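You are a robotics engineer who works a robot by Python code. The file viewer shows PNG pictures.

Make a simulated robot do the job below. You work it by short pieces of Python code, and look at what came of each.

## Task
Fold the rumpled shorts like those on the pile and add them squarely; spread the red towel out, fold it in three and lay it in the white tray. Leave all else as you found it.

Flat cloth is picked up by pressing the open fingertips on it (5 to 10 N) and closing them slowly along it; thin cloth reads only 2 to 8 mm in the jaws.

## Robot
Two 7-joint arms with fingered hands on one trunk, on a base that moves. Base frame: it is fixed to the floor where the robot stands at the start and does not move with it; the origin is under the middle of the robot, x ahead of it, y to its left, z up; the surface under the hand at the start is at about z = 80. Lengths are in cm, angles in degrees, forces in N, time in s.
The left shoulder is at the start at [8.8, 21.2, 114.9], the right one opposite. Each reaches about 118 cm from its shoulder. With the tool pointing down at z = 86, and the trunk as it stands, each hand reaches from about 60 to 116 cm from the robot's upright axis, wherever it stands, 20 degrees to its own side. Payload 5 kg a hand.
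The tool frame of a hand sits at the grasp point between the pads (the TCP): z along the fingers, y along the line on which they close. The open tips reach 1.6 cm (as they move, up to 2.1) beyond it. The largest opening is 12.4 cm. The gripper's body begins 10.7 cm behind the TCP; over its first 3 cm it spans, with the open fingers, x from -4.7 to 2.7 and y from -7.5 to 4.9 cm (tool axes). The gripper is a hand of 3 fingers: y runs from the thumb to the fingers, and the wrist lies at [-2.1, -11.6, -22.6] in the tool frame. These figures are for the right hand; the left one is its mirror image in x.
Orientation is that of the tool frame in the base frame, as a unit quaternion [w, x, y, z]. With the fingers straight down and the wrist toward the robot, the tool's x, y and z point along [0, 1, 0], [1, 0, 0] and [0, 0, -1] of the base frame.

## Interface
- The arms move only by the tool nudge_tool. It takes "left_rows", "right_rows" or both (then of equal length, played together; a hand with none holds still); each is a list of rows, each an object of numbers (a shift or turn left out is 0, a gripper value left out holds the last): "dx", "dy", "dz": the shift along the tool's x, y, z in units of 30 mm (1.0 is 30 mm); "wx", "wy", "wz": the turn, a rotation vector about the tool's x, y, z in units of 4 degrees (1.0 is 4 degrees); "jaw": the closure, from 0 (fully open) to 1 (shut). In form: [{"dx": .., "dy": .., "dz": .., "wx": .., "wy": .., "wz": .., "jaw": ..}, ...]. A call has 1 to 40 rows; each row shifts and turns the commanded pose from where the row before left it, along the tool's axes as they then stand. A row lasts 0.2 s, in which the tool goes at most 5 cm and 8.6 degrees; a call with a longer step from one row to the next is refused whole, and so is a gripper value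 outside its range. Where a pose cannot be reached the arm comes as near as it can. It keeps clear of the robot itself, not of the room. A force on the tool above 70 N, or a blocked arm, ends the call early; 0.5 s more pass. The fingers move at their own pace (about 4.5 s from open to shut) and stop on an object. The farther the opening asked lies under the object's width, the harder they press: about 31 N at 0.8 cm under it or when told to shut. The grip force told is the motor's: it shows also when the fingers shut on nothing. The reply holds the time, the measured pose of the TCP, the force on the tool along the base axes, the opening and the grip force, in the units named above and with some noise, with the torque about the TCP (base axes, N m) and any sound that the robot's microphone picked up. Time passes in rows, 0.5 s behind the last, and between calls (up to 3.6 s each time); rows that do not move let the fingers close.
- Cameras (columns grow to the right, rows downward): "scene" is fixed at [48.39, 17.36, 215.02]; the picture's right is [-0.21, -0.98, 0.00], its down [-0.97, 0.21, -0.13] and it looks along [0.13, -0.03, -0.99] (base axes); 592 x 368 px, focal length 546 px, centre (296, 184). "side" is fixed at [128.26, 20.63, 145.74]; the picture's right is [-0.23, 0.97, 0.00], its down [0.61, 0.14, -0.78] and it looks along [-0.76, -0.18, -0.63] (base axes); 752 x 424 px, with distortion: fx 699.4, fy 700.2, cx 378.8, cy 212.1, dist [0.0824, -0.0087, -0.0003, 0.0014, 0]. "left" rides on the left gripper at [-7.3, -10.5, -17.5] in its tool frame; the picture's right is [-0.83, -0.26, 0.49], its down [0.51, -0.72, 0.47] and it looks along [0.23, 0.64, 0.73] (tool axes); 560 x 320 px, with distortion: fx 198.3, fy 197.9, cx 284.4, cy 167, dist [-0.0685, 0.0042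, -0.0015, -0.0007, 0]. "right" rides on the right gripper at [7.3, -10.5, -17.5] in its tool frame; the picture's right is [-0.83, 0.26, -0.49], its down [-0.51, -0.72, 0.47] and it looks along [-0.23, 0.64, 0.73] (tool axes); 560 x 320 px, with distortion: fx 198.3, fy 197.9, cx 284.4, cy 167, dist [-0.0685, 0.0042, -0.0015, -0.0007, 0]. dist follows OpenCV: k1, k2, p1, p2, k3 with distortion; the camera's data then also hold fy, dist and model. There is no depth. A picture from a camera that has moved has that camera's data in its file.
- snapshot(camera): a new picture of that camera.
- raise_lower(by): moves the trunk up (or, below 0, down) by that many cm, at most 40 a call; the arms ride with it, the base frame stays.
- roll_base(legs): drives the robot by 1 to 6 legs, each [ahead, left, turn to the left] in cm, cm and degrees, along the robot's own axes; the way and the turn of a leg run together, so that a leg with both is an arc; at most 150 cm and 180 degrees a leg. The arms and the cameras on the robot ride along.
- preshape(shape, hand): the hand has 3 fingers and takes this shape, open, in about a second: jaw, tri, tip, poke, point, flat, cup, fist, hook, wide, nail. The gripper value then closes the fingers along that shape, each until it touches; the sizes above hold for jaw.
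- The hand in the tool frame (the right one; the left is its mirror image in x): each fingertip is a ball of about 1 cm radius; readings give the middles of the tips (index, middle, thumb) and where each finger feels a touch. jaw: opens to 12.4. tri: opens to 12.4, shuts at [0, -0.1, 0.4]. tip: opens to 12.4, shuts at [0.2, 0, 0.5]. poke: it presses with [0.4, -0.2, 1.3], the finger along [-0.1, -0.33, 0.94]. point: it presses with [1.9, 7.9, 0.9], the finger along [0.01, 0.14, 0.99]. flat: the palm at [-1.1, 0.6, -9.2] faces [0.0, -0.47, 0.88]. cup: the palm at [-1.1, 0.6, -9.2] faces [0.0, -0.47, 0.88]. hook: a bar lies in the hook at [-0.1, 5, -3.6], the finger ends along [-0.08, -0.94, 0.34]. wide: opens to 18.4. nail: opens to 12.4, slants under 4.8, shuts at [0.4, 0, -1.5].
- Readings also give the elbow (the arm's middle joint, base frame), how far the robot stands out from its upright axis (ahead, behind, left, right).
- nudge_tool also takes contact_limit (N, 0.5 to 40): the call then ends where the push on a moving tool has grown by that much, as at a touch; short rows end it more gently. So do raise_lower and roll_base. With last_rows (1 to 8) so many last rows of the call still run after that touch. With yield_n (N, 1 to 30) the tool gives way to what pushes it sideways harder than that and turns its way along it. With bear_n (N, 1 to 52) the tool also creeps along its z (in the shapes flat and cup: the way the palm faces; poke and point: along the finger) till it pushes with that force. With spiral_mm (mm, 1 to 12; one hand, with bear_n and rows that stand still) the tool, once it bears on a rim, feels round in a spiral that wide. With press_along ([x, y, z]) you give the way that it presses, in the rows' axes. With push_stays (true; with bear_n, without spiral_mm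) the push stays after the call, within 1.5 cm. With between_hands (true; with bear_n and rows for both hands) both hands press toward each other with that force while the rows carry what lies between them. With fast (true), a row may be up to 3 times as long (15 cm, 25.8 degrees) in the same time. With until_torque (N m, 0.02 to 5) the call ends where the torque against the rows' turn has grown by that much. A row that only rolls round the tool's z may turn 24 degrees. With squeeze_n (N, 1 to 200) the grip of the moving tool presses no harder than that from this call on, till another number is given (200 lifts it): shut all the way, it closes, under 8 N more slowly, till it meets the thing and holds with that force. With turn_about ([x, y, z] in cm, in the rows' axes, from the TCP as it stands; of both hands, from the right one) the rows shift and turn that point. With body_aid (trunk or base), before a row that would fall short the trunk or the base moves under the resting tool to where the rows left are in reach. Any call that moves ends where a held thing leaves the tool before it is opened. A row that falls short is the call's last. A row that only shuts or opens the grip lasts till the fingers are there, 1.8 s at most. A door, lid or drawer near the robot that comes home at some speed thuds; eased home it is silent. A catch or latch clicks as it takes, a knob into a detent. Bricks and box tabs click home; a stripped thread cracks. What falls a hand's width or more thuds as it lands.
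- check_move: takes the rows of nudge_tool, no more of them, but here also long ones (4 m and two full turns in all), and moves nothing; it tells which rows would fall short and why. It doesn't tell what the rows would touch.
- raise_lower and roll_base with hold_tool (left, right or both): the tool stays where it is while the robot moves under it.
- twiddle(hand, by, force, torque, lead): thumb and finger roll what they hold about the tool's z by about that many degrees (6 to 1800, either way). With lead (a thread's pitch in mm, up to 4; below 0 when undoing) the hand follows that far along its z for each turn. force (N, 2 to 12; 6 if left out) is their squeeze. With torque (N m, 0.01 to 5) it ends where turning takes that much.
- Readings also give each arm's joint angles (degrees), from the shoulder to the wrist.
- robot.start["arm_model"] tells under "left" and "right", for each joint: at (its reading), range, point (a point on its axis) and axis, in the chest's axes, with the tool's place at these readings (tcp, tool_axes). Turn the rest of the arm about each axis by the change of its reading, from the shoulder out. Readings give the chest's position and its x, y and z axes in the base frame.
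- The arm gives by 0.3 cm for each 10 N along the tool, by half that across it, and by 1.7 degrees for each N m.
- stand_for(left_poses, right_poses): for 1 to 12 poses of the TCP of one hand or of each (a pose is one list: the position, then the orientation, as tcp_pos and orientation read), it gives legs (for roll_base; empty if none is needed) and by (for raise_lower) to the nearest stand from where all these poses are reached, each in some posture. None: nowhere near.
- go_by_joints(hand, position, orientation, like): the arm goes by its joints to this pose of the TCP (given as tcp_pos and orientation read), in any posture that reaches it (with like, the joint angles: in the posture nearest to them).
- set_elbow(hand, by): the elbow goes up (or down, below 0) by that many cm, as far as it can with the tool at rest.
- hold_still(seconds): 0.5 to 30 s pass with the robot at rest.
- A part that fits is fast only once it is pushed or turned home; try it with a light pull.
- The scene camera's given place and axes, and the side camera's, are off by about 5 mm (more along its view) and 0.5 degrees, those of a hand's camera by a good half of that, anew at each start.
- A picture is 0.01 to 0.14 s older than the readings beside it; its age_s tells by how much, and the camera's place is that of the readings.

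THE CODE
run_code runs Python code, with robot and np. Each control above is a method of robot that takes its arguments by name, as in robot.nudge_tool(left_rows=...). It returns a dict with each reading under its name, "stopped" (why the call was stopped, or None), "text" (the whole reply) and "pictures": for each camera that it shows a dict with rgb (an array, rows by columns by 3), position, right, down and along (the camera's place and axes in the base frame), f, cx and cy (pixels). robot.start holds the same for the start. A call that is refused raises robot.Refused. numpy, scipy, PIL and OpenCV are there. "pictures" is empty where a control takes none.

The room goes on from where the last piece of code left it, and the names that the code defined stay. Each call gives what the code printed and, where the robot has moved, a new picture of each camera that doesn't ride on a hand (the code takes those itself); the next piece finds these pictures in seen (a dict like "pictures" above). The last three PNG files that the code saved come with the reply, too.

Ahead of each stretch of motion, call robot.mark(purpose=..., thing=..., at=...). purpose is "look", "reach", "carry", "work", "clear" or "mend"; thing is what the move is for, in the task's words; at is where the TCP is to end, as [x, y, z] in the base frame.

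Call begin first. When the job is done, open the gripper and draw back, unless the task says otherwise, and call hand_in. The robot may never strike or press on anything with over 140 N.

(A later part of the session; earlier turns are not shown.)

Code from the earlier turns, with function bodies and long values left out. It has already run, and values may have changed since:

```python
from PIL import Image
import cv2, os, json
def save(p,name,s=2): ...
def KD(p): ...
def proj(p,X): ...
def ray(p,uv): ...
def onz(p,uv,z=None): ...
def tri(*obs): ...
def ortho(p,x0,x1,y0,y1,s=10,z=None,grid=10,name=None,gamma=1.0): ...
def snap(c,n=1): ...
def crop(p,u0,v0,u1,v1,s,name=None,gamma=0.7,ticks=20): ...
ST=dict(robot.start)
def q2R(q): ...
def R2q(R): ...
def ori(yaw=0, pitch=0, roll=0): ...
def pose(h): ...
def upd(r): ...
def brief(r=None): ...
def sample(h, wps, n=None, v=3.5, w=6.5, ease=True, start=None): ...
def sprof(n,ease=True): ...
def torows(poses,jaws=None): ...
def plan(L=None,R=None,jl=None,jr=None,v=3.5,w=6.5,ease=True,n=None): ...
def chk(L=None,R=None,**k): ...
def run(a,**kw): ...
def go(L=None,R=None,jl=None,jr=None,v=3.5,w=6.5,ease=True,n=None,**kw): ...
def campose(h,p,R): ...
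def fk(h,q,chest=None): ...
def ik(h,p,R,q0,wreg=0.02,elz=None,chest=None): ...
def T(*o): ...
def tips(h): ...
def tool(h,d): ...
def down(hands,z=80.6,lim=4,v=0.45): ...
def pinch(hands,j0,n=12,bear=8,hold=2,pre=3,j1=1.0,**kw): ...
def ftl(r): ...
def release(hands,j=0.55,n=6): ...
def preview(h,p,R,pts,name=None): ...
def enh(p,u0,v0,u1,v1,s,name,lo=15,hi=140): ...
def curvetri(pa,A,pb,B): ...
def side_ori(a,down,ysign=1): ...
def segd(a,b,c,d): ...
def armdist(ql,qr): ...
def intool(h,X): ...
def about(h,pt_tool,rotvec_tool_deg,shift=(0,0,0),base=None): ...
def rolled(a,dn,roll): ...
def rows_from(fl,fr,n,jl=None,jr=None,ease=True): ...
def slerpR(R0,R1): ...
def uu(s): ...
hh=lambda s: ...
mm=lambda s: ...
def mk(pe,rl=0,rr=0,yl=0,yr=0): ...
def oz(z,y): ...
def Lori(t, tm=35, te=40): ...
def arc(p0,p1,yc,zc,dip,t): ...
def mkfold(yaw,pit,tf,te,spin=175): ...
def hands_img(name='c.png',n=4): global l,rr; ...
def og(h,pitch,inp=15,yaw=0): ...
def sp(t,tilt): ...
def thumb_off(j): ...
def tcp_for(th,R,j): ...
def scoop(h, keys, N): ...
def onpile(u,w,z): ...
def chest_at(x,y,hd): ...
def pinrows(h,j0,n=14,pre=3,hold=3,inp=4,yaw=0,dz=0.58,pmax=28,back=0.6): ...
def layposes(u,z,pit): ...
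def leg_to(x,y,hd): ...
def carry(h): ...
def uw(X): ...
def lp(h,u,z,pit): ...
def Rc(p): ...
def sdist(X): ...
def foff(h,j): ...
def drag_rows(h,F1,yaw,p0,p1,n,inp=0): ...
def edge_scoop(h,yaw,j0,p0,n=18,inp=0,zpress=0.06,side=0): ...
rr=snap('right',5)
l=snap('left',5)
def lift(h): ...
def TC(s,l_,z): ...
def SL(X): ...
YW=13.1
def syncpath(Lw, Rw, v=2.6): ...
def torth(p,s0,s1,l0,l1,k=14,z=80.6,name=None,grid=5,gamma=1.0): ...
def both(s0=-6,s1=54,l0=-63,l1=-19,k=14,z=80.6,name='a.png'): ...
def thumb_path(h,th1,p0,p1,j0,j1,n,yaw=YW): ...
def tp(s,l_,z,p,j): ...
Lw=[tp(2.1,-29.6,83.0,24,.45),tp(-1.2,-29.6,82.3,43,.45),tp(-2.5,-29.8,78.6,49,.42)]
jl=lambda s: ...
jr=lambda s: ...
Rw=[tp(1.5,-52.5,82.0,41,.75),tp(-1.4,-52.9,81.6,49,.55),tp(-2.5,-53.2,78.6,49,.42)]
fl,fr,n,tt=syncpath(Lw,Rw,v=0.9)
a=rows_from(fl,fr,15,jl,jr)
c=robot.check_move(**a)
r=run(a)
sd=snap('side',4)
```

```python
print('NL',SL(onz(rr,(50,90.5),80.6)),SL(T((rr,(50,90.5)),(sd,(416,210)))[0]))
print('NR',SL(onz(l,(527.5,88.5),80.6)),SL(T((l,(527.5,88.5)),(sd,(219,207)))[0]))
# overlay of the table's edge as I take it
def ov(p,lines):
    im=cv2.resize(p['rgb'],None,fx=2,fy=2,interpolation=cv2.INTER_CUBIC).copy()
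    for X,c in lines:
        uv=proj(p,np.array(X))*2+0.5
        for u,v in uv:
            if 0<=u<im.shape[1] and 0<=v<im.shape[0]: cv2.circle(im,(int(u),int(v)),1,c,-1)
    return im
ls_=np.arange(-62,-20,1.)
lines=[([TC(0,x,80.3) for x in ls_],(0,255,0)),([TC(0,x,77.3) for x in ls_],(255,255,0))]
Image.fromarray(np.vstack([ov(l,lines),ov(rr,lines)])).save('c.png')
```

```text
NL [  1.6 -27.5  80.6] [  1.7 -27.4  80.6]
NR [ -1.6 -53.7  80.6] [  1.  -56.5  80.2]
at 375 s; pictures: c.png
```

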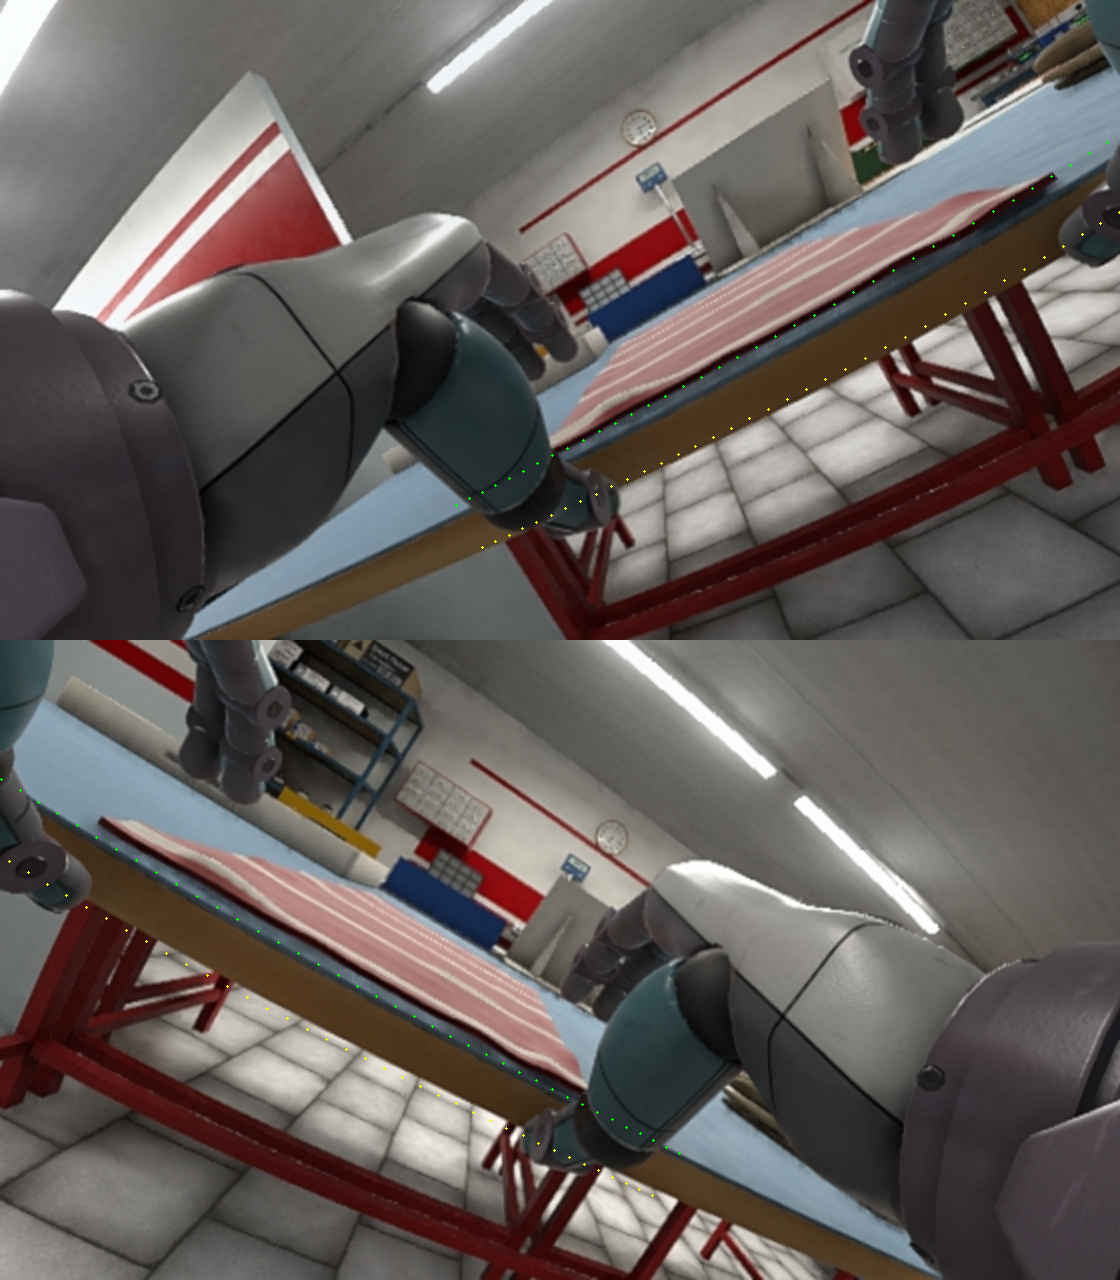

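```python
r=upd(robot.hold_still(seconds=1.0))
def fp_(h,s,l_,z,p,j): R=ori(YW,p); return (TC(s,l_,z)-R@foff(h,j),R)
Lw=[fp_('left',4.1,-29.8,83.3,46,.4),fp_('left',4.5,-30.0,82.0,45,.4)]
Rw=[fp_('right',3.8,-53.7,83.5,46,.4),fp_('right',3.8,-53.8,82.0,45,.4)]
fl,fr,n,tt=syncpath(Lw,Rw,v=0.9)
a=rows_from(fl,fr,6,0.4,0.4); c=robot.check_move(**a); print(c['text'][:400])
robot.mark(purpose='reach',thing='red towel (near corners)',at=list(map(float,Rw[-1][0].round(1))))
r=run(a); brief(r)
pa=(ori(YW,45).T@np.array([0,0,-1.])).round(3).tolist(); print(pa)
r=upd(robot.nudge_tool(left_rows=[{'jaw':.4}]*4,right_rows=[{'jaw':.4}]*4,bear_n=3,press_along=pa)); brief(r)
for h in ['left','right']: print(h,SL(pose(h)[0]),SL(tips(h)).tolist(),r.get(h+'_touch'))
hands_img('c.png')
```

```text
max step 0.76 max turn 1.42
every row is in reach
left fingertips at the last pose, as now bent (base frame): [[51.8, 4.6, 81.9], [51.2, 7.0, 81.9], [45.3, 4.0, 75.5]]
right fingertips at the last pose, as now bent (base frame): [[55.9, -16.4, 81.9], [56.5, -18.8, 81.9], [49.7, -18.8, 75.4]]
t 377.2 stopped: None
  left [48.17, 4.63, 79.0] z [ 0.69  0.16 -0.7 ] y [0.69 0.16 0.71] F [0.7, -0.8, 0.9] w 7.52 g 0.0 J [74.3, 51.4, -89.0, 138.1, -40.0, -86.7, 91.4] el [9.48, 42.81, 90.9]
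  right [52.66, -18.03, 79.0] z [ 0.69  0.16 -0.71] y [0.69 0.16 0.71] F [-0.3, 0.3, -0.1] w 7.42 g 0.1 J [81.4, 55.1, -97.8, 139.7, -39.6, -88.8, 97.2] el [36.99, -68.51, 94.89]
[0.0, -0.707, 0.707]
t 378.4 stopped: None
  left [48.13, 4.64, 78.85] z [ 0.69  0.16 -0.7 ] y [0.69 0.16 0.71] F [0.4, -0.7, 0.9] w 7.52 g 0.1 J [74.2, 51.4, -89.0, 137.9, -40.2, -86.6, 91.6] el [9.5, 42.8, 90.79]
  right [52.64, -18.04, 78.58] z [ 0.69  0.16 -0.71] y [0.69 0.16 0.71] F [-0.1, 0.5, 0.5] w 7.43 g 0.0 J [81.1, 55.0, -97.8, 139.2, -40.1, -88.7, 97.5] el [36.88, -68.51, 94.7]
left [  0.9 -30.3  78.8] [[4.5, -31.2, 81.9], [4.6, -28.8, 81.9], [-2.1, -30.4, 75.2]] None
right [  0.1 -53.5  78.6] [[3.9, -52.6, 81.6], [3.8, -55.1, 81.6], [-3.0, -53.4, 74.9]] None
at 378 s; pictures: scene, side, c.png
```

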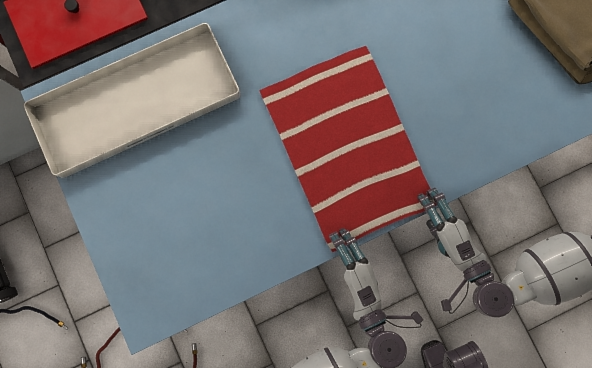

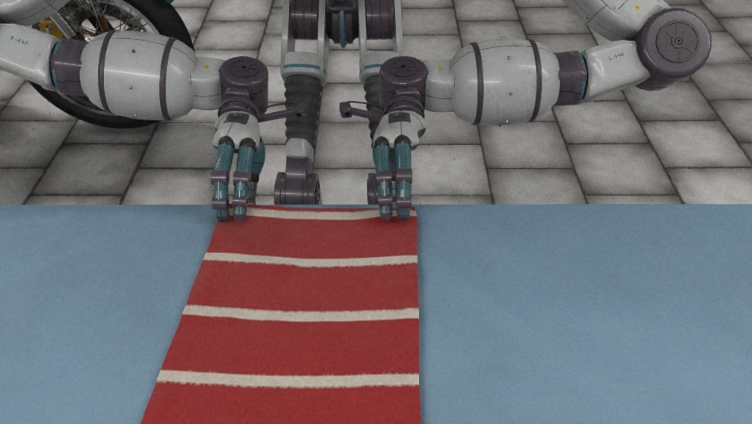

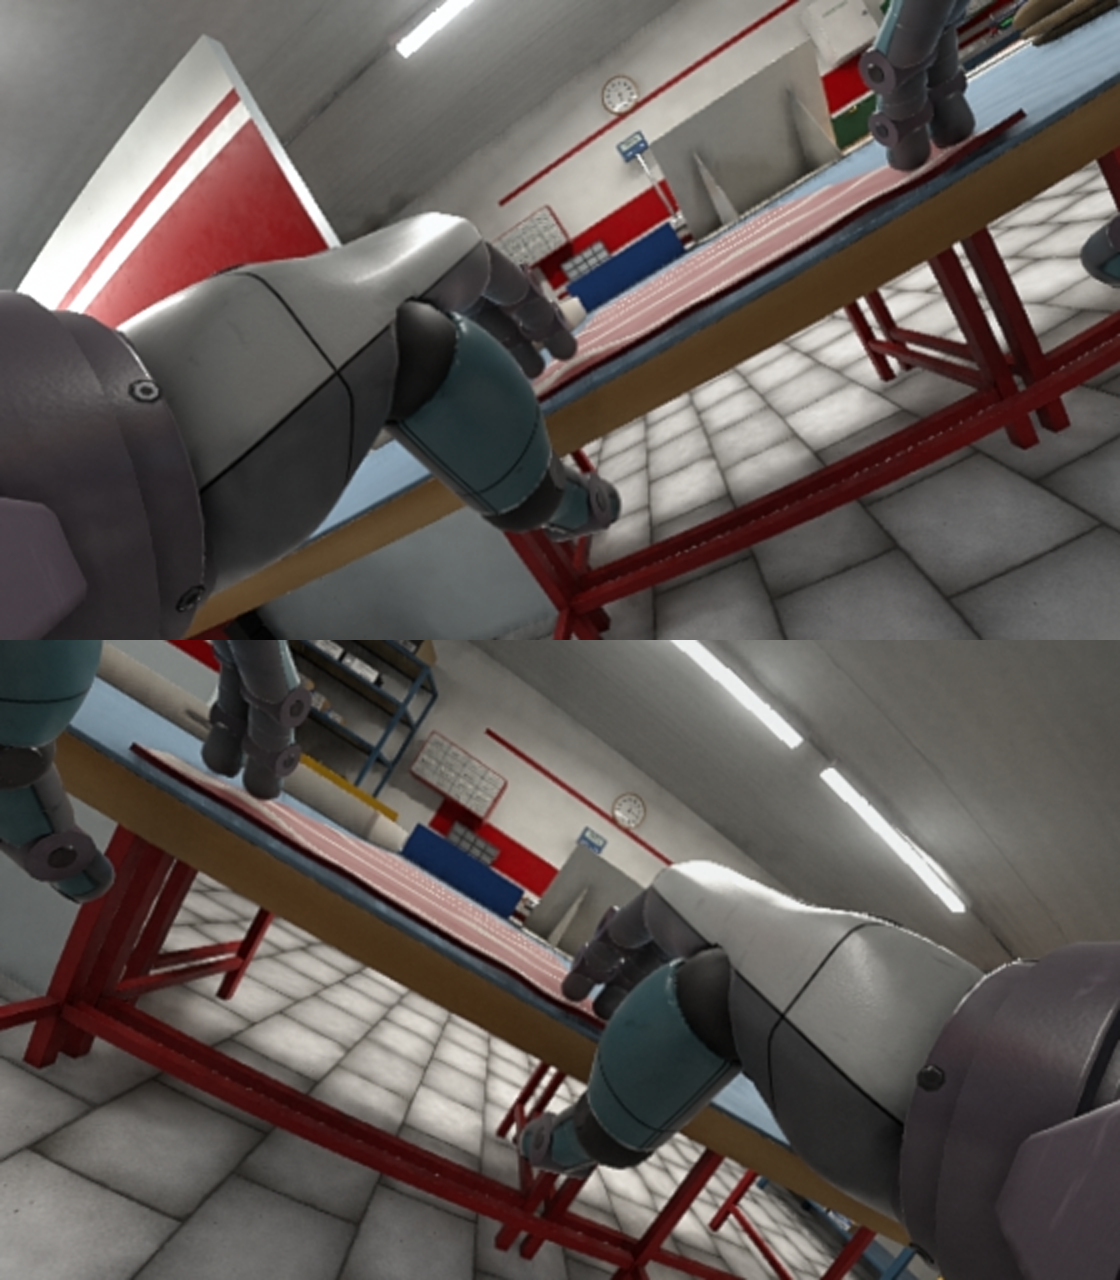

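```python
r=upd(robot.nudge_tool(left_rows=[{'jaw':.4}]*5,right_rows=[{'jaw':.4}]*5,bear_n=5,press_along=pa)); brief(r)
for h in ['left','right']: print(h,SL(pose(h)[0]),SL(tips(h)).tolist(),r.get(h+'_touch'))
print(r['text'][-900:])
```

```text
t 379.9 stopped: None
  left [48.16, 4.6, 78.44] z [ 0.69  0.16 -0.7 ] y [0.69 0.16 0.71] F [0.6, -0.6, 0.9] w 7.52 g 0.0 J [73.8, 51.3, -89.1, 137.5, -40.6, -86.3, 91.9] el [9.39, 42.7, 90.6]
  right [52.62, -18.03, 78.4] z [ 0.69  0.16 -0.7 ] y [0.68 0.16 0.71] F [-0.5, 1.1, 5.5] w 7.58 g 0.0 J [80.7, 54.9, -97.9, 138.9, -40.8, -88.6, 97.7] el [36.8, -68.5, 94.49]
left [  0.9 -30.4  78.4] [[4.5, -31.2, 81.5], [4.6, -28.8, 81.5], [-2.1, -30.4, 74.8]] None
right [  0.1 -53.4  78.4] [[3.9, -52.6, 81.5], [3.9, -55.0, 81.5], [-3.0, -53.4, 74.7]] None
.8, 51.3, -89.1, 137.5, -40.6, -86.3, 91.9]
left_elbow: [9.39, 42.7, 90.6]
right_tcp_pos: [52.62, -18.03, 78.4]
right_orientation: [0.239, 0.573, 0.723, 0.303]
right_wrist_force: [-0.5, 1.1, 5.5]
right_mean force: [-0.53, 0.85, 3.35]
right_ft_torque: [-0.01, -0.25, -0.17]
right_width: 7.58
right_gripper_force: 0.0
right_shape: jaw
right_fingertips: [[0.82, 4.83, 0.46], [-1.61, 4.85, 0.54], [0.05, -4.8, 0.36]]
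right_joint angles: [80.7, 54.9, -97.9, 138.9, -40.8, -88.6, 97.7]
right_elbow: [36.8, -68.5, 94.49]
left joints allow a turn about the tool's z of: [300.0, -110.0]
right joints allow a turn about the tool's z of: [110.0, -300.0]
trunk travel left (down, up): [-34.6, 21.8]
robot x, y, heading: [-6.92, -18.87, 13.7]
stands out: [64.0, 29.0, 64.0, 66.0]
chest position: [-0.07, -17.41, 116.36]
chest axes: [[0.8175, 0.1965, -0.5413], [-0.2338, 0.9723, -0.0001], [0.5263, 0.1266, 0.8408]]
at 380 s; pictures: scene, side
```

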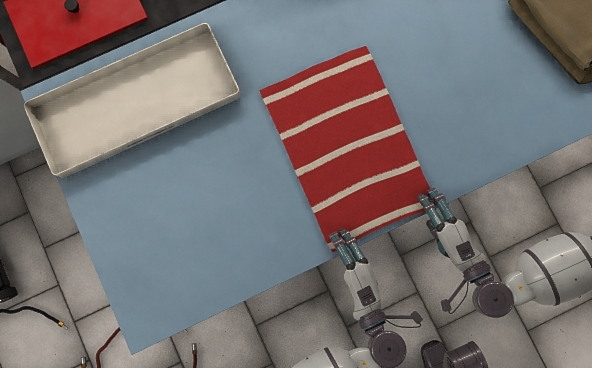

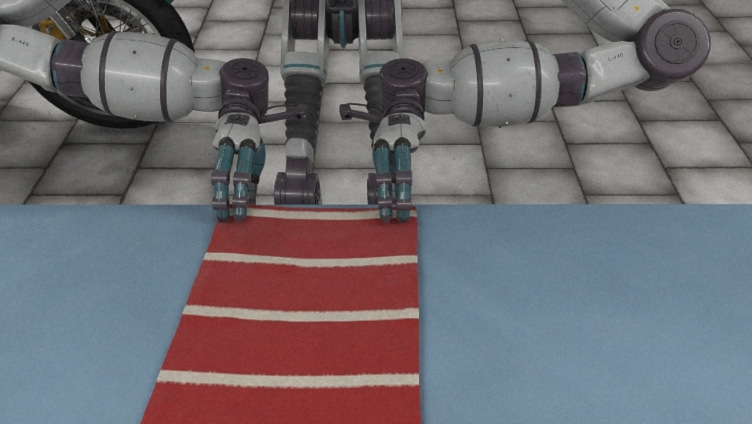

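```python
r=upd(robot.nudge_tool(left_rows=[{'jaw':.4}]*6,bear_n=5,press_along=pa)); brief(r)
for h in ['left','right']: print(h,SL(pose(h)[0]),SL(tips(h)).tolist(),r.get(h+'_touch'))
a={'left_rows':edge_scoop('left',YW,0.4,45,n=18,side=0.1),'right_rows':edge_scoop('right',YW,0.4,45,n=18,side=-0.2)}
print(robot.check_move(**a)['text'])
```

```text
t 381.6 stopped: None
  left [48.07, 4.6, 78.05] z [ 0.69  0.16 -0.7 ] y [0.68 0.16 0.71] F [0.8, -0.5, 2.7] w 7.63 g 0.1 J [73.4, 51.2, -89.2, 137.1, -41.2, -86.1, 92.2] el [9.21, 42.6, 90.42]
  right [52.57, -18.04, 78.49] z [ 0.7   0.16 -0.7 ] y [0.68 0.16 0.71] F [-1.3, 0.5, 6.5] w 7.54 g 0.1 J [80.7, 54.9, -97.9, 138.9, -41.0, -88.6, 97.7] el [36.8, -68.5, 94.49]
left [  0.8 -30.4  78. ] [[4.4, -31.2, 81.1], [4.6, -28.9, 81.1], [-2.3, -30.4, 74.3]] None
right [  0.1 -53.4  78.5] [[3.7, -52.6, 81.5], [3.7, -55.1, 81.5], [-3.1, -53.4, 74.8]] None
every row is in reach
left fingertips at the last pose, as now bent (base frame): [[49.3, 4.0, 83.9], [48.8, 6.4, 83.9], [43.3, 3.5, 76.5]]
right fingertips at the last pose, as now bent (base frame): [[54.2, -17.1, 84.0], [54.7, -19.4, 84.0], [48.5, -19.2, 76.6]]
at 382 s; pictures: scene, side
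```

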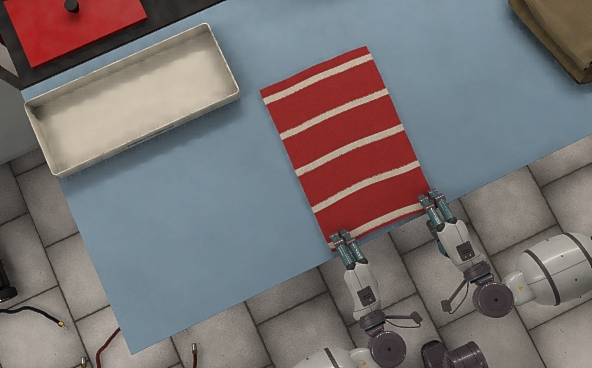

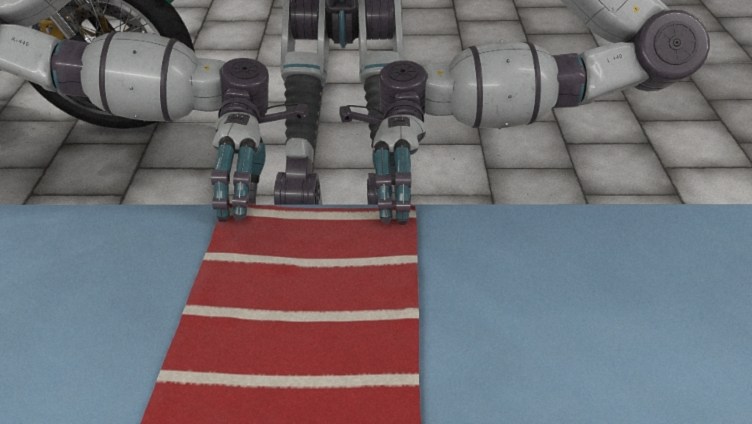

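```python
a={'left_rows':edge_scoop('left',YW,0.4,45,n=18,zpress=0.16,side=0.1),'right_rows':edge_scoop('right',YW,0.4,45,n=18,zpress=0.02,side=-0.2)}
robot.mark(purpose='reach',thing='red towel (near corners)',at=list(map(float,TC(-1.2,-53.6,80.8).round(1))))
r=run(a); brief(r)
for h in ['left','right']: print(h,SL(pose(h)[0]),SL(tips(h)).tolist(),r.get(h+'_touch'))
sd=snap('side',4); sc=snap('scene',4); both(); hands_img('c.png')
```

```text
t 386.3 stopped: None
  left [45.86, 4.11, 80.43] z [ 0.77  0.18 -0.62] y [0.6  0.14 0.79] F [0.8, -0.4, 2.4] w 1.33 g 0.1 J [71.0, 51.6, -90.8, 139.2, -51.2, -88.6, 92.4] el [7.89, 42.61, 89.8]
  right [51.11, -18.6, 80.72] z [ 0.76  0.18 -0.63] y [0.61 0.14 0.78] F [-0.1, 1.1, 0.5] w 1.44 g 24.3 J [78.9, 55.5, -99.2, 140.6, -49.4, -90.9, 97.4] el [35.88, -69.0, 94.22]
left [ -1.5 -30.3  80.4] [[1.5, -31.1, 83.3], [-0.3, -28.9, 81.1], [-1.7, -30.4, 79.4]] None
right [ -1.5 -53.7  80.7] [[1.7, -52.9, 83.8], [-0.2, -55.2, 81.5], [-1.5, -53.7, 80.1]] None
at 387 s; pictures: scene, side, a.png, c.png
```

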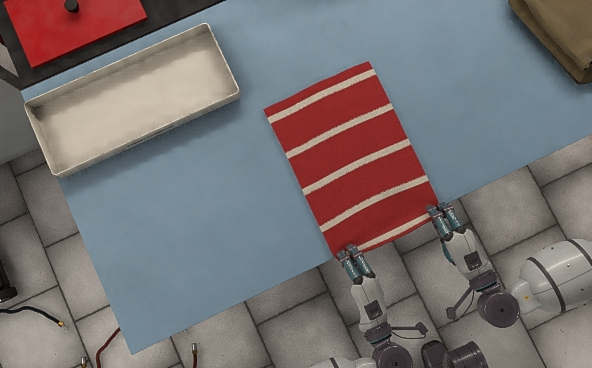

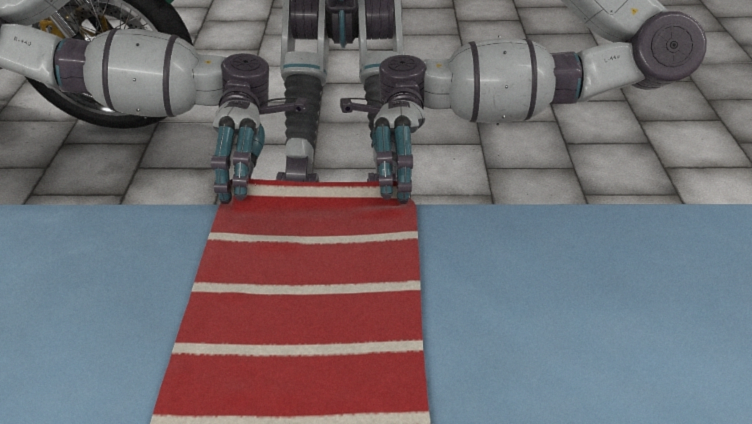

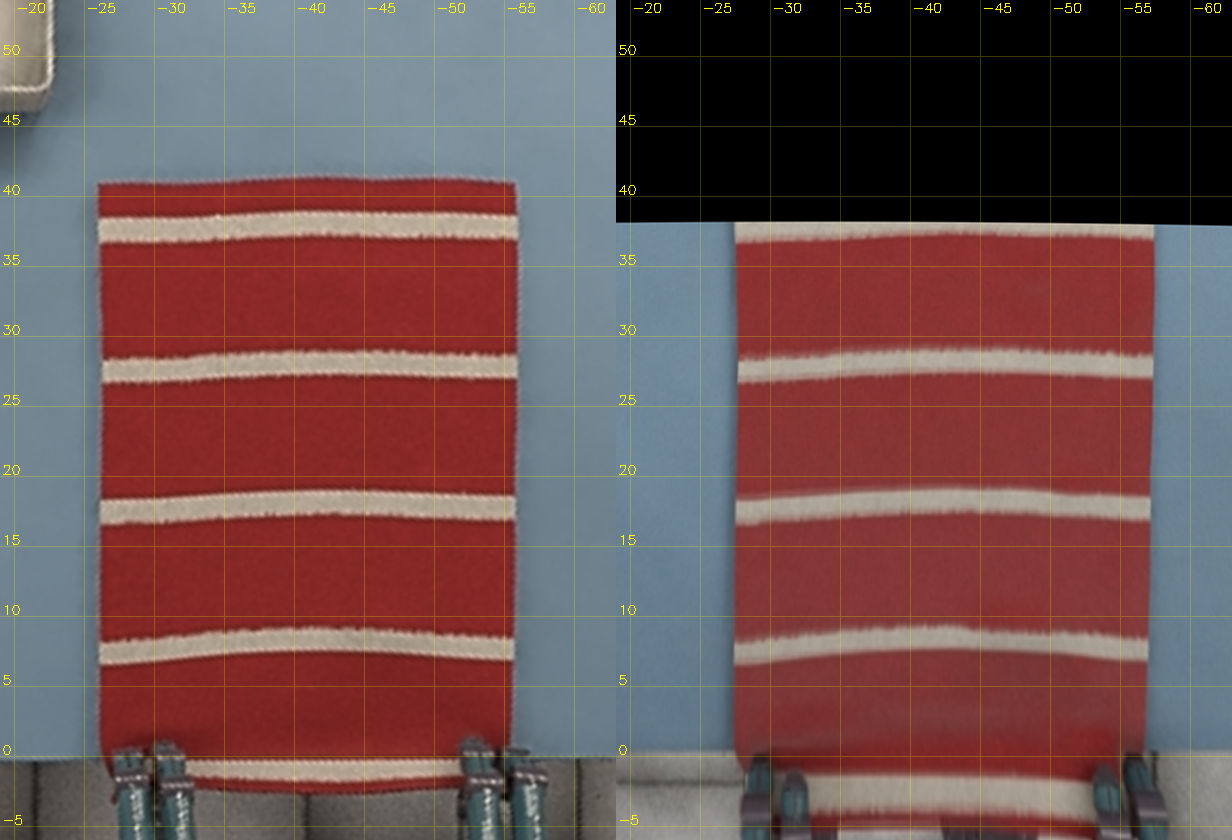

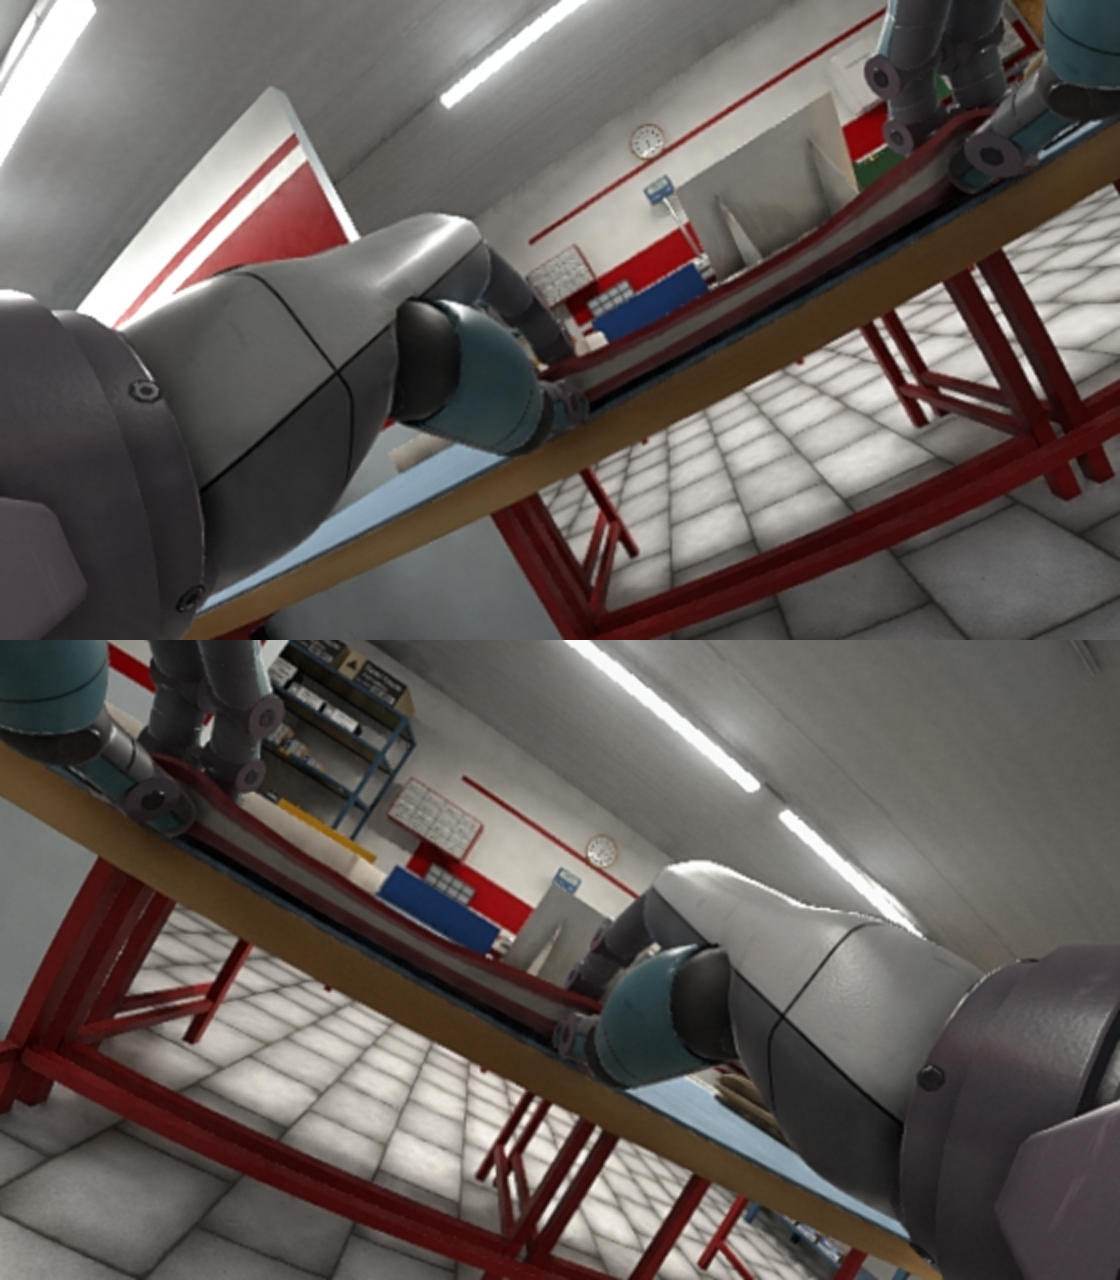

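```python
print(r['text'])
r2=robot.check_move(left_rows=[{}]); print(r2['text'])
Image.fromarray(np.hstack([cv2.resize(l['rgb'][0:130,400:560],None,fx=5,fy=5,interpolation=cv2.INTER_CUBIC),cv2.resize(rr['rgb'][0:130,0:160],None,fx=5,fy=5,interpolation=cv2.INTER_CUBIC)])).save('c.png')
```

```text
time_s: 386.3
left_tcp_pos: [45.86, 4.11, 80.43]
left_orientation: [0.273, 0.558, 0.705, 0.341]
left_wrist_force: [0.8, -0.4, 2.4]
left_mean force: [0.95, -0.41, 3.05]
left_ft_torque: [0.05, 0.13, 0.09]
left_width: 1.33
left_gripper_force: 0.1
left_shape: jaw
left_fingertips: [[-0.78, 4.1, 0.53], [1.51, 1.24, 0.51], [-0.01, -0.93, 0.44]]
left_joint angles: [71.0, 51.6, -90.8, 139.2, -51.2, -88.6, 92.4]
left_elbow: [7.89, 42.61, 89.8]
right_tcp_pos: [51.11, -18.6, 80.72]
right_orientation: [0.268, 0.56, 0.706, 0.339]
right_wrist_force: [-0.1, 1.1, 0.5]
right_mean force: [-0.07, 0.89, 0.42]
right_ft_torque: [-0.01, -0.08, -0.24]
right_width: 1.44
right_gripper_force: 24.3
right_shape: jaw
right_fingertips: [[0.78, 4.4, 0.5], [-1.52, 1.43, 0.48], [-0.03, -0.51, 0.43]]
right_joint angles: [78.9, 55.5, -99.2, 140.6, -49.4, -90.9, 97.4]
right_elbow: [35.88, -69.0, 94.22]
left joints allow a turn about the tool's z of: [290.0, -140.0]
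right joints allow a turn about the tool's z of: [120.0, -290.0]
trunk travel left (down, up): [-34.6, 21.8]
robot x, y, heading: [-6.93, -18.87, 13.7]
stands out: [61.0, 28.0, 64.0, 66.0]
chest position: [-0.07, -17.42, 116.46]
chest axes: [[0.818, 0.1967, -0.5406], [-0.2338, 0.9723, 0.0], [0.5256, 0.1264, 0.8413]]
every row is in reach
left fingertips at the last pose, as now bent (base frame): [[47.8, 3.8, 82.2], [46.7, 6.1, 81.0], [46.3, 4.0, 80.7]]
at 387 s; pictures: scene, side, c.png
```

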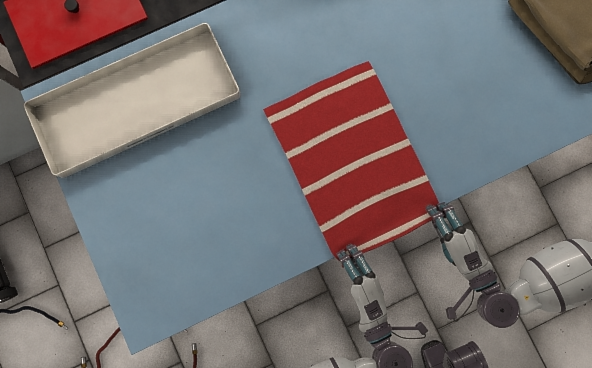

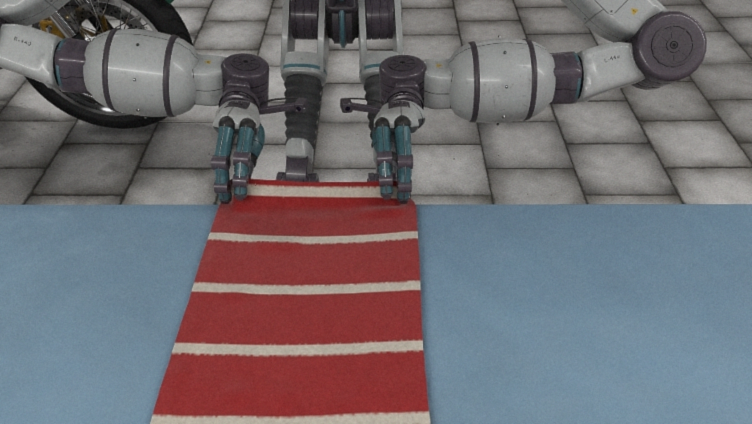

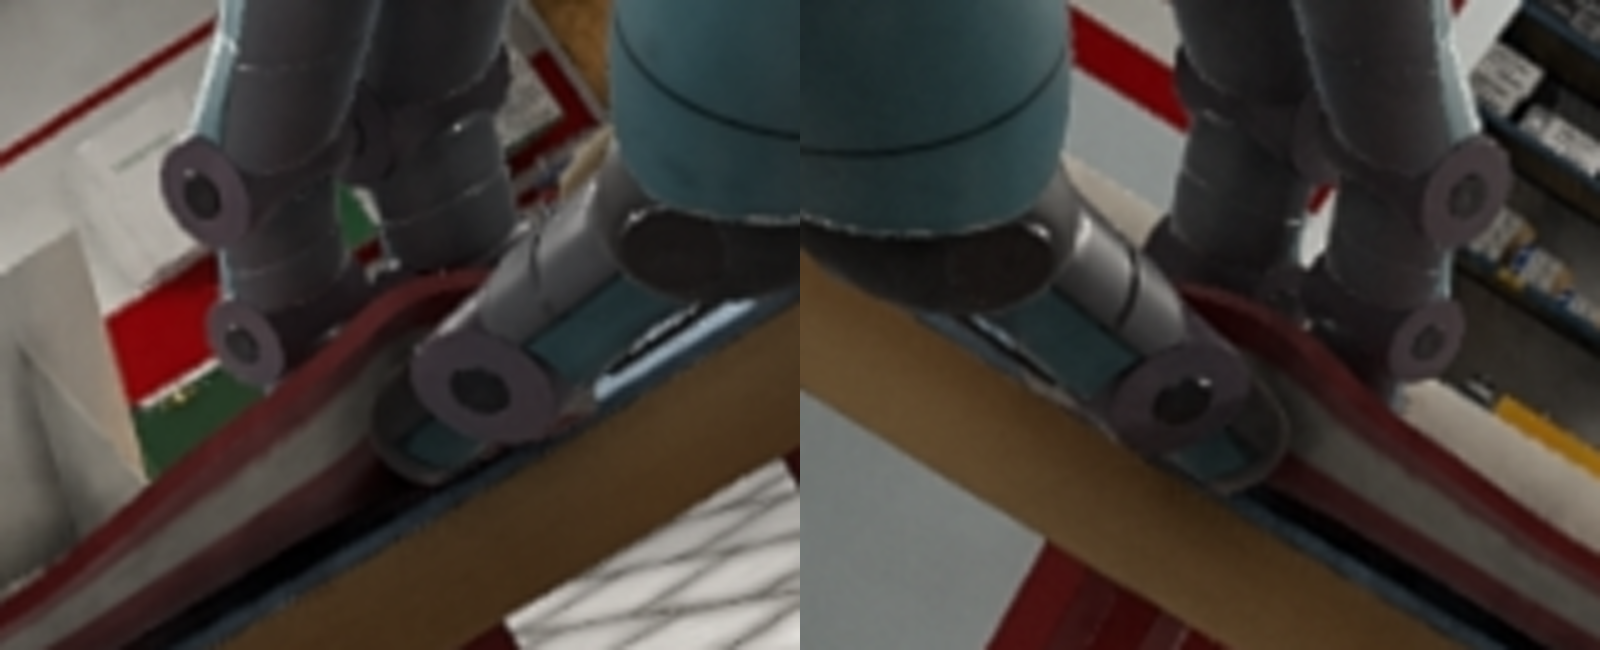

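```python
r=upd(robot.hold_still(seconds=0.6)); brief(r)
for h in ['left','right']: print(h,r[h+'_fingertips'],r.get(h+'_touch'))
```

```text
t 387.9 stopped: None
  left [45.83, 4.06, 80.57] z [ 0.77  0.18 -0.62] y [0.6  0.14 0.79] F [0.9, -0.9, 5.6] w 0.32 g 31.2 J [71.0, 51.6, -90.8, 139.2, -51.3, -88.6, 92.3] el [7.89, 42.61, 89.8]
  right [51.07, -18.57, 80.83] z [ 0.76  0.18 -0.62] y [0.61 0.14 0.78] F [-0.3, 1.7, 2.3] w 0.61 g 31.5 J [78.9, 55.5, -99.2, 140.6, -49.5, -90.8, 97.3] el [36.02, -69.0, 94.21]
left [[-0.74, 2.67, 0.39], [1.69, 1.23, 0.76], [-0.24, 0.51, 0.09]] None
right [[0.82, 2.94, 0.39], [-1.71, 1.24, 0.51], [0.26, 0.99, -0.11]] None
at 388 s; pictures: scene, side
```

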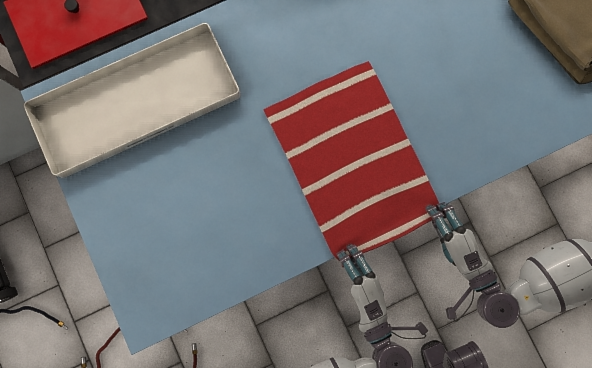

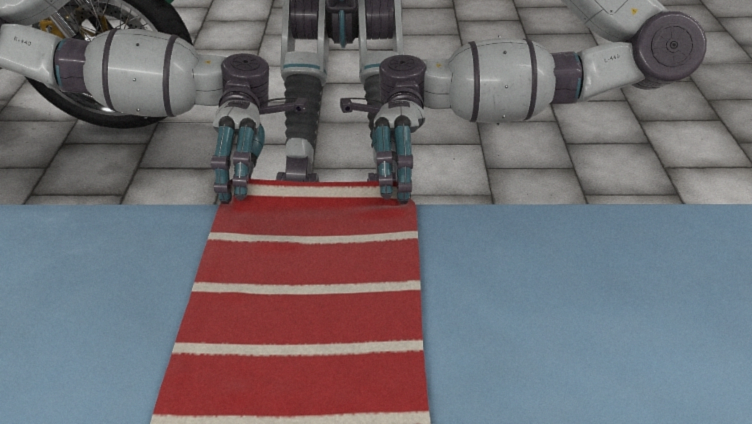

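```python
Co=np.array([0,1.4,0.4])
def cp_(s,l_,z,p,off=Co): R=ori(YW,p); return (TC(s,l_,z)-R@off,R)
for h in ['left','right']: print(SL(pose(h)[0]+pose(h)[1]@Co))
W_=[(0.6,84.0,52),(4.0,88.2,46),(9.6,90.2,34),(15.2,88.8,21),(19.4,85.2,11),(21.0,82.5,8)]
Lw=[cp_(s,-30.3-0.01*s,z-0.4,p) for s,z,p in W_]; Rw=[cp_(s,-53.7-0.012*s,z,p) for s,z,p in W_]
fl,fr,n,tt=syncpath(Lw,Rw,v=1.7); print(n)
a=rows_from(fl,fr,n+1); c=robot.check_move(**a); print(c['text'])
if 'every row' in c['text']:
    robot.mark(purpose='work',thing='red towel (first fold)',at=list(map(float,Rw[-1][0].round(1))))
    r=run(a); brief(r)
    for h in ['left','right']: print(h,SL(pose(h)[0]),SL(tips(h)).tolist(),r.get(h+'_touch'))
    sd=snap('side',4); sc=snap('scene',4); both(z=81); hands_img('c.png')
```

```text
[ -0.3 -30.4  81.4]
[ -0.3 -53.6  81.7]
19
max step 1.6 max turn 3.51
right hand would fall short: row 5 (row 5: joint 4 at its end (1 is at the shoulder); short by 0.8 cm and 1.0 degrees; another posture of the arm reaches the last pose; with body_aid the robot looks for a place from which the rows are in reach)
left fingertips at the last pose, as now bent (base frame): [[69.1, 8.6, 81.9], [67.3, 10.7, 81.4], [66.9, 8.7, 81.9]]
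right fingertips at the last pose, as now bent (base frame): [[74.4, -12.8, 82.6], [73.4, -15.6, 82.1], [72.6, -13.7, 82.7]]
at 388 s; pictures: scene, side
```

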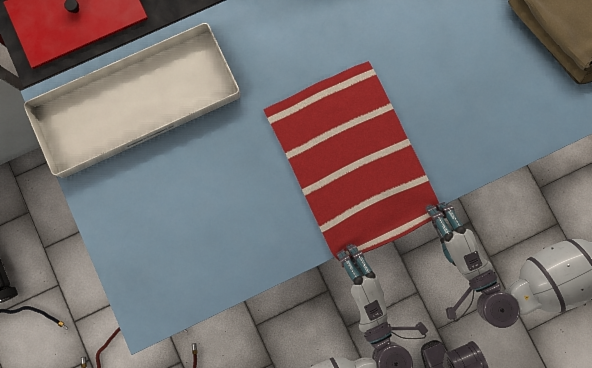

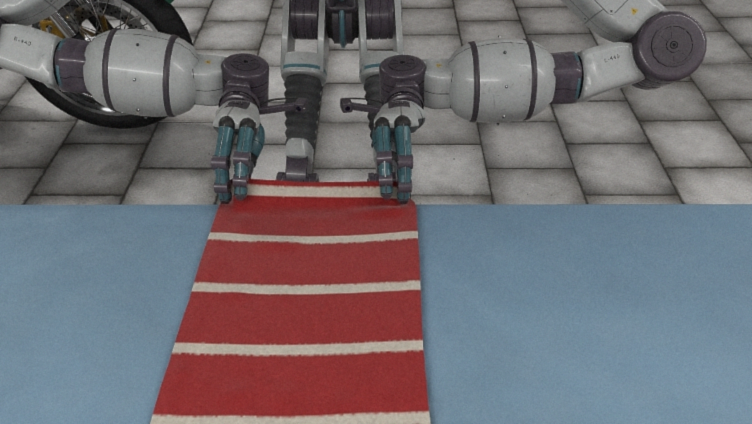

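```python
W_=[(1.2,83.9,53),(5.2,87.6,47),(10.2,89.6,33),(15.4,88.6,20),(19.4,85.2,11),(21.0,82.6,8)]
Lw=[cp_(s,-30.3-0.01*s,z-0.35,p) for s,z,p in W_]; Rw=[cp_(s,-53.7-0.012*s,z,p) for s,z,p in W_]
fl,fr,n,tt=syncpath(Lw,Rw,v=1.7); print(n)
a=rows_from(fl,fr,n+1); c=robot.check_move(**a); print(c['text'])
if 'every row' in c['text']:
    robot.mark(purpose='work',thing='red towel (first fold)',at=list(map(float,Rw[-1][0].round(1))))
    r=run(a); brief(r)
    for h in ['left','right']: print(h,SL(pose(h)[0]),SL(tips(h)).tolist(),r.get(h+'_touch'))
    sd=snap('side',4); sc=snap('scene',4); both(z=81); hands_img('c.png')
```

```text
18
max step 1.63 max turn 4.01
every row is in reach
left fingertips at the last pose, as now bent (base frame): [[69.2, 8.6, 82.1], [67.3, 10.7, 81.6], [67.0, 8.7, 82.1]]
right fingertips at the last pose, as now bent (base frame): [[74.4, -12.8, 82.7], [73.4, -15.6, 82.2], [72.6, -13.7, 82.8]]
t 392.2 stopped: None
  left [66.42, 8.76, 82.22] z [ 0.13  0.03 -0.99] y [0.97 0.22 0.13] F [0.5, -0.7, 1.5] w 0.22 g 31.1 J [94.9, 42.5, -71.2, 113.3, 30.1, -78.5, 67.3] el [22.49, 40.4, 98.71]
  right [71.78, -14.17, 82.65] z [ 0.14  0.03 -0.99] y [0.96 0.22 0.14] F [0.1, -0.2, 0.5] w 0.4 g 31.3 J [103.4, 48.1, -81.4, 114.5, 33.4, -73.1, 72.7] el [46.2, -62.3, 104.31]
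left [ 19.6 -30.5  82.2] [[22.3, -31.3, 82.2], [20.3, -28.8, 81.8], [20.2, -30.9, 82.2]] None
right [ 19.6 -54.   82.6] [[22.5, -53.2, 82.7], [20.4, -55.8, 82.4], [20.6, -53.6, 82.9]] None
at 392 s; pictures: scene, side, a.png, c.png
```

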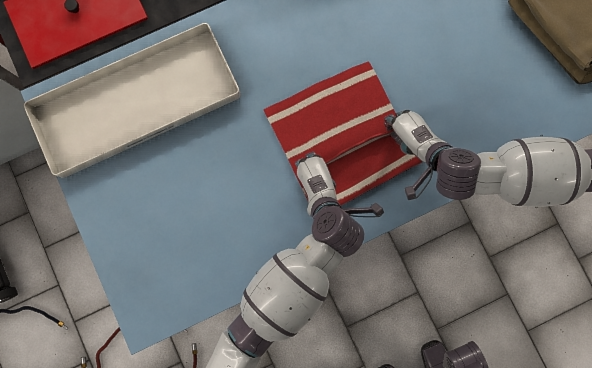

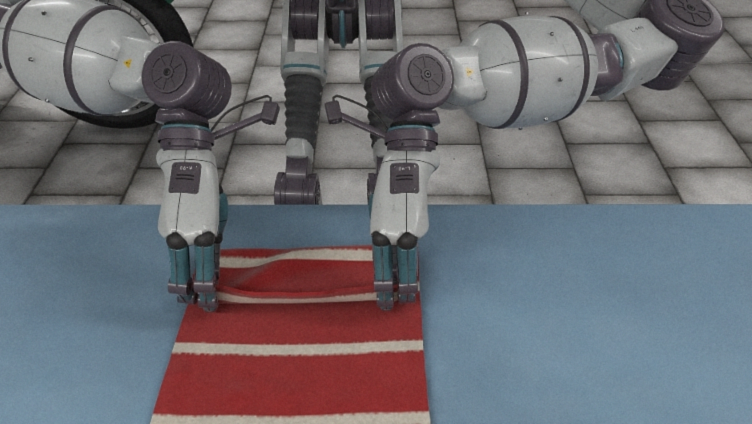

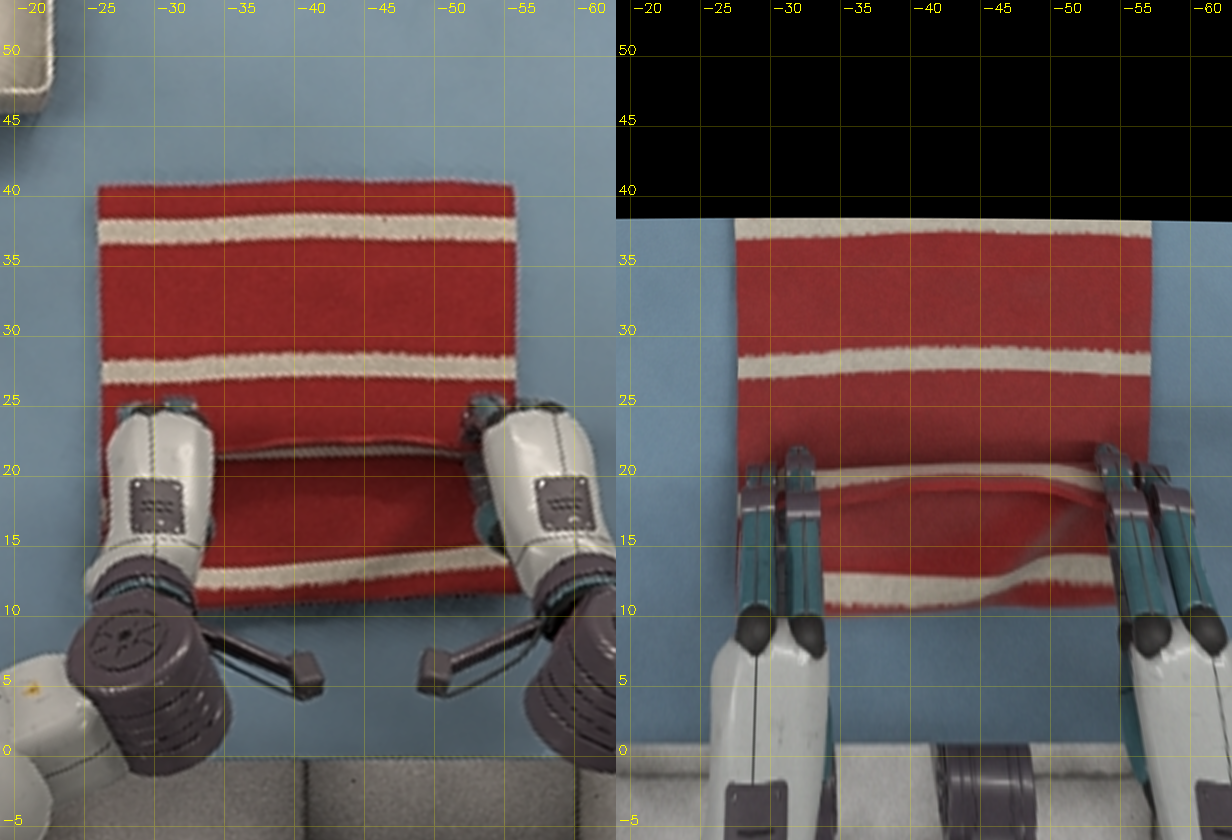

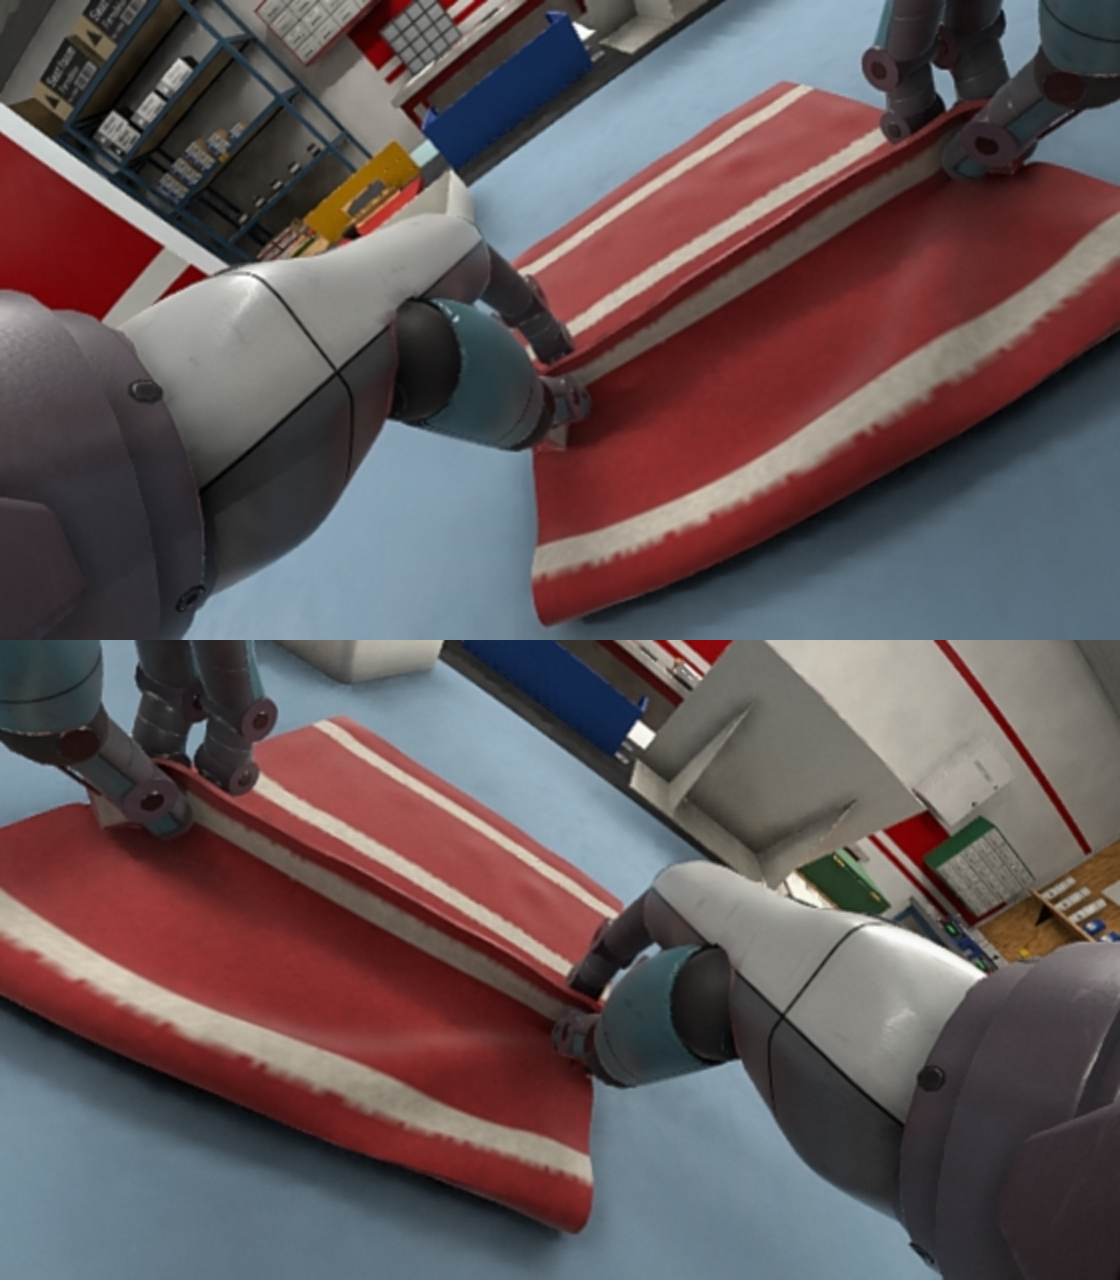

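```python
Image.fromarray(np.hstack([torth(l,5,32,-60,-23,20,81.8),torth(rr,5,32,-60,-23,20,81.8)])).save('a.png')
Image.fromarray(np.hstack([torth(sc,5,32,-60,-23,20,81.8),torth(sd,5,32,-60,-23,20,81.8)])).save('b.png')
```

```text
at 392 s; pictures: a.png, b.png
```

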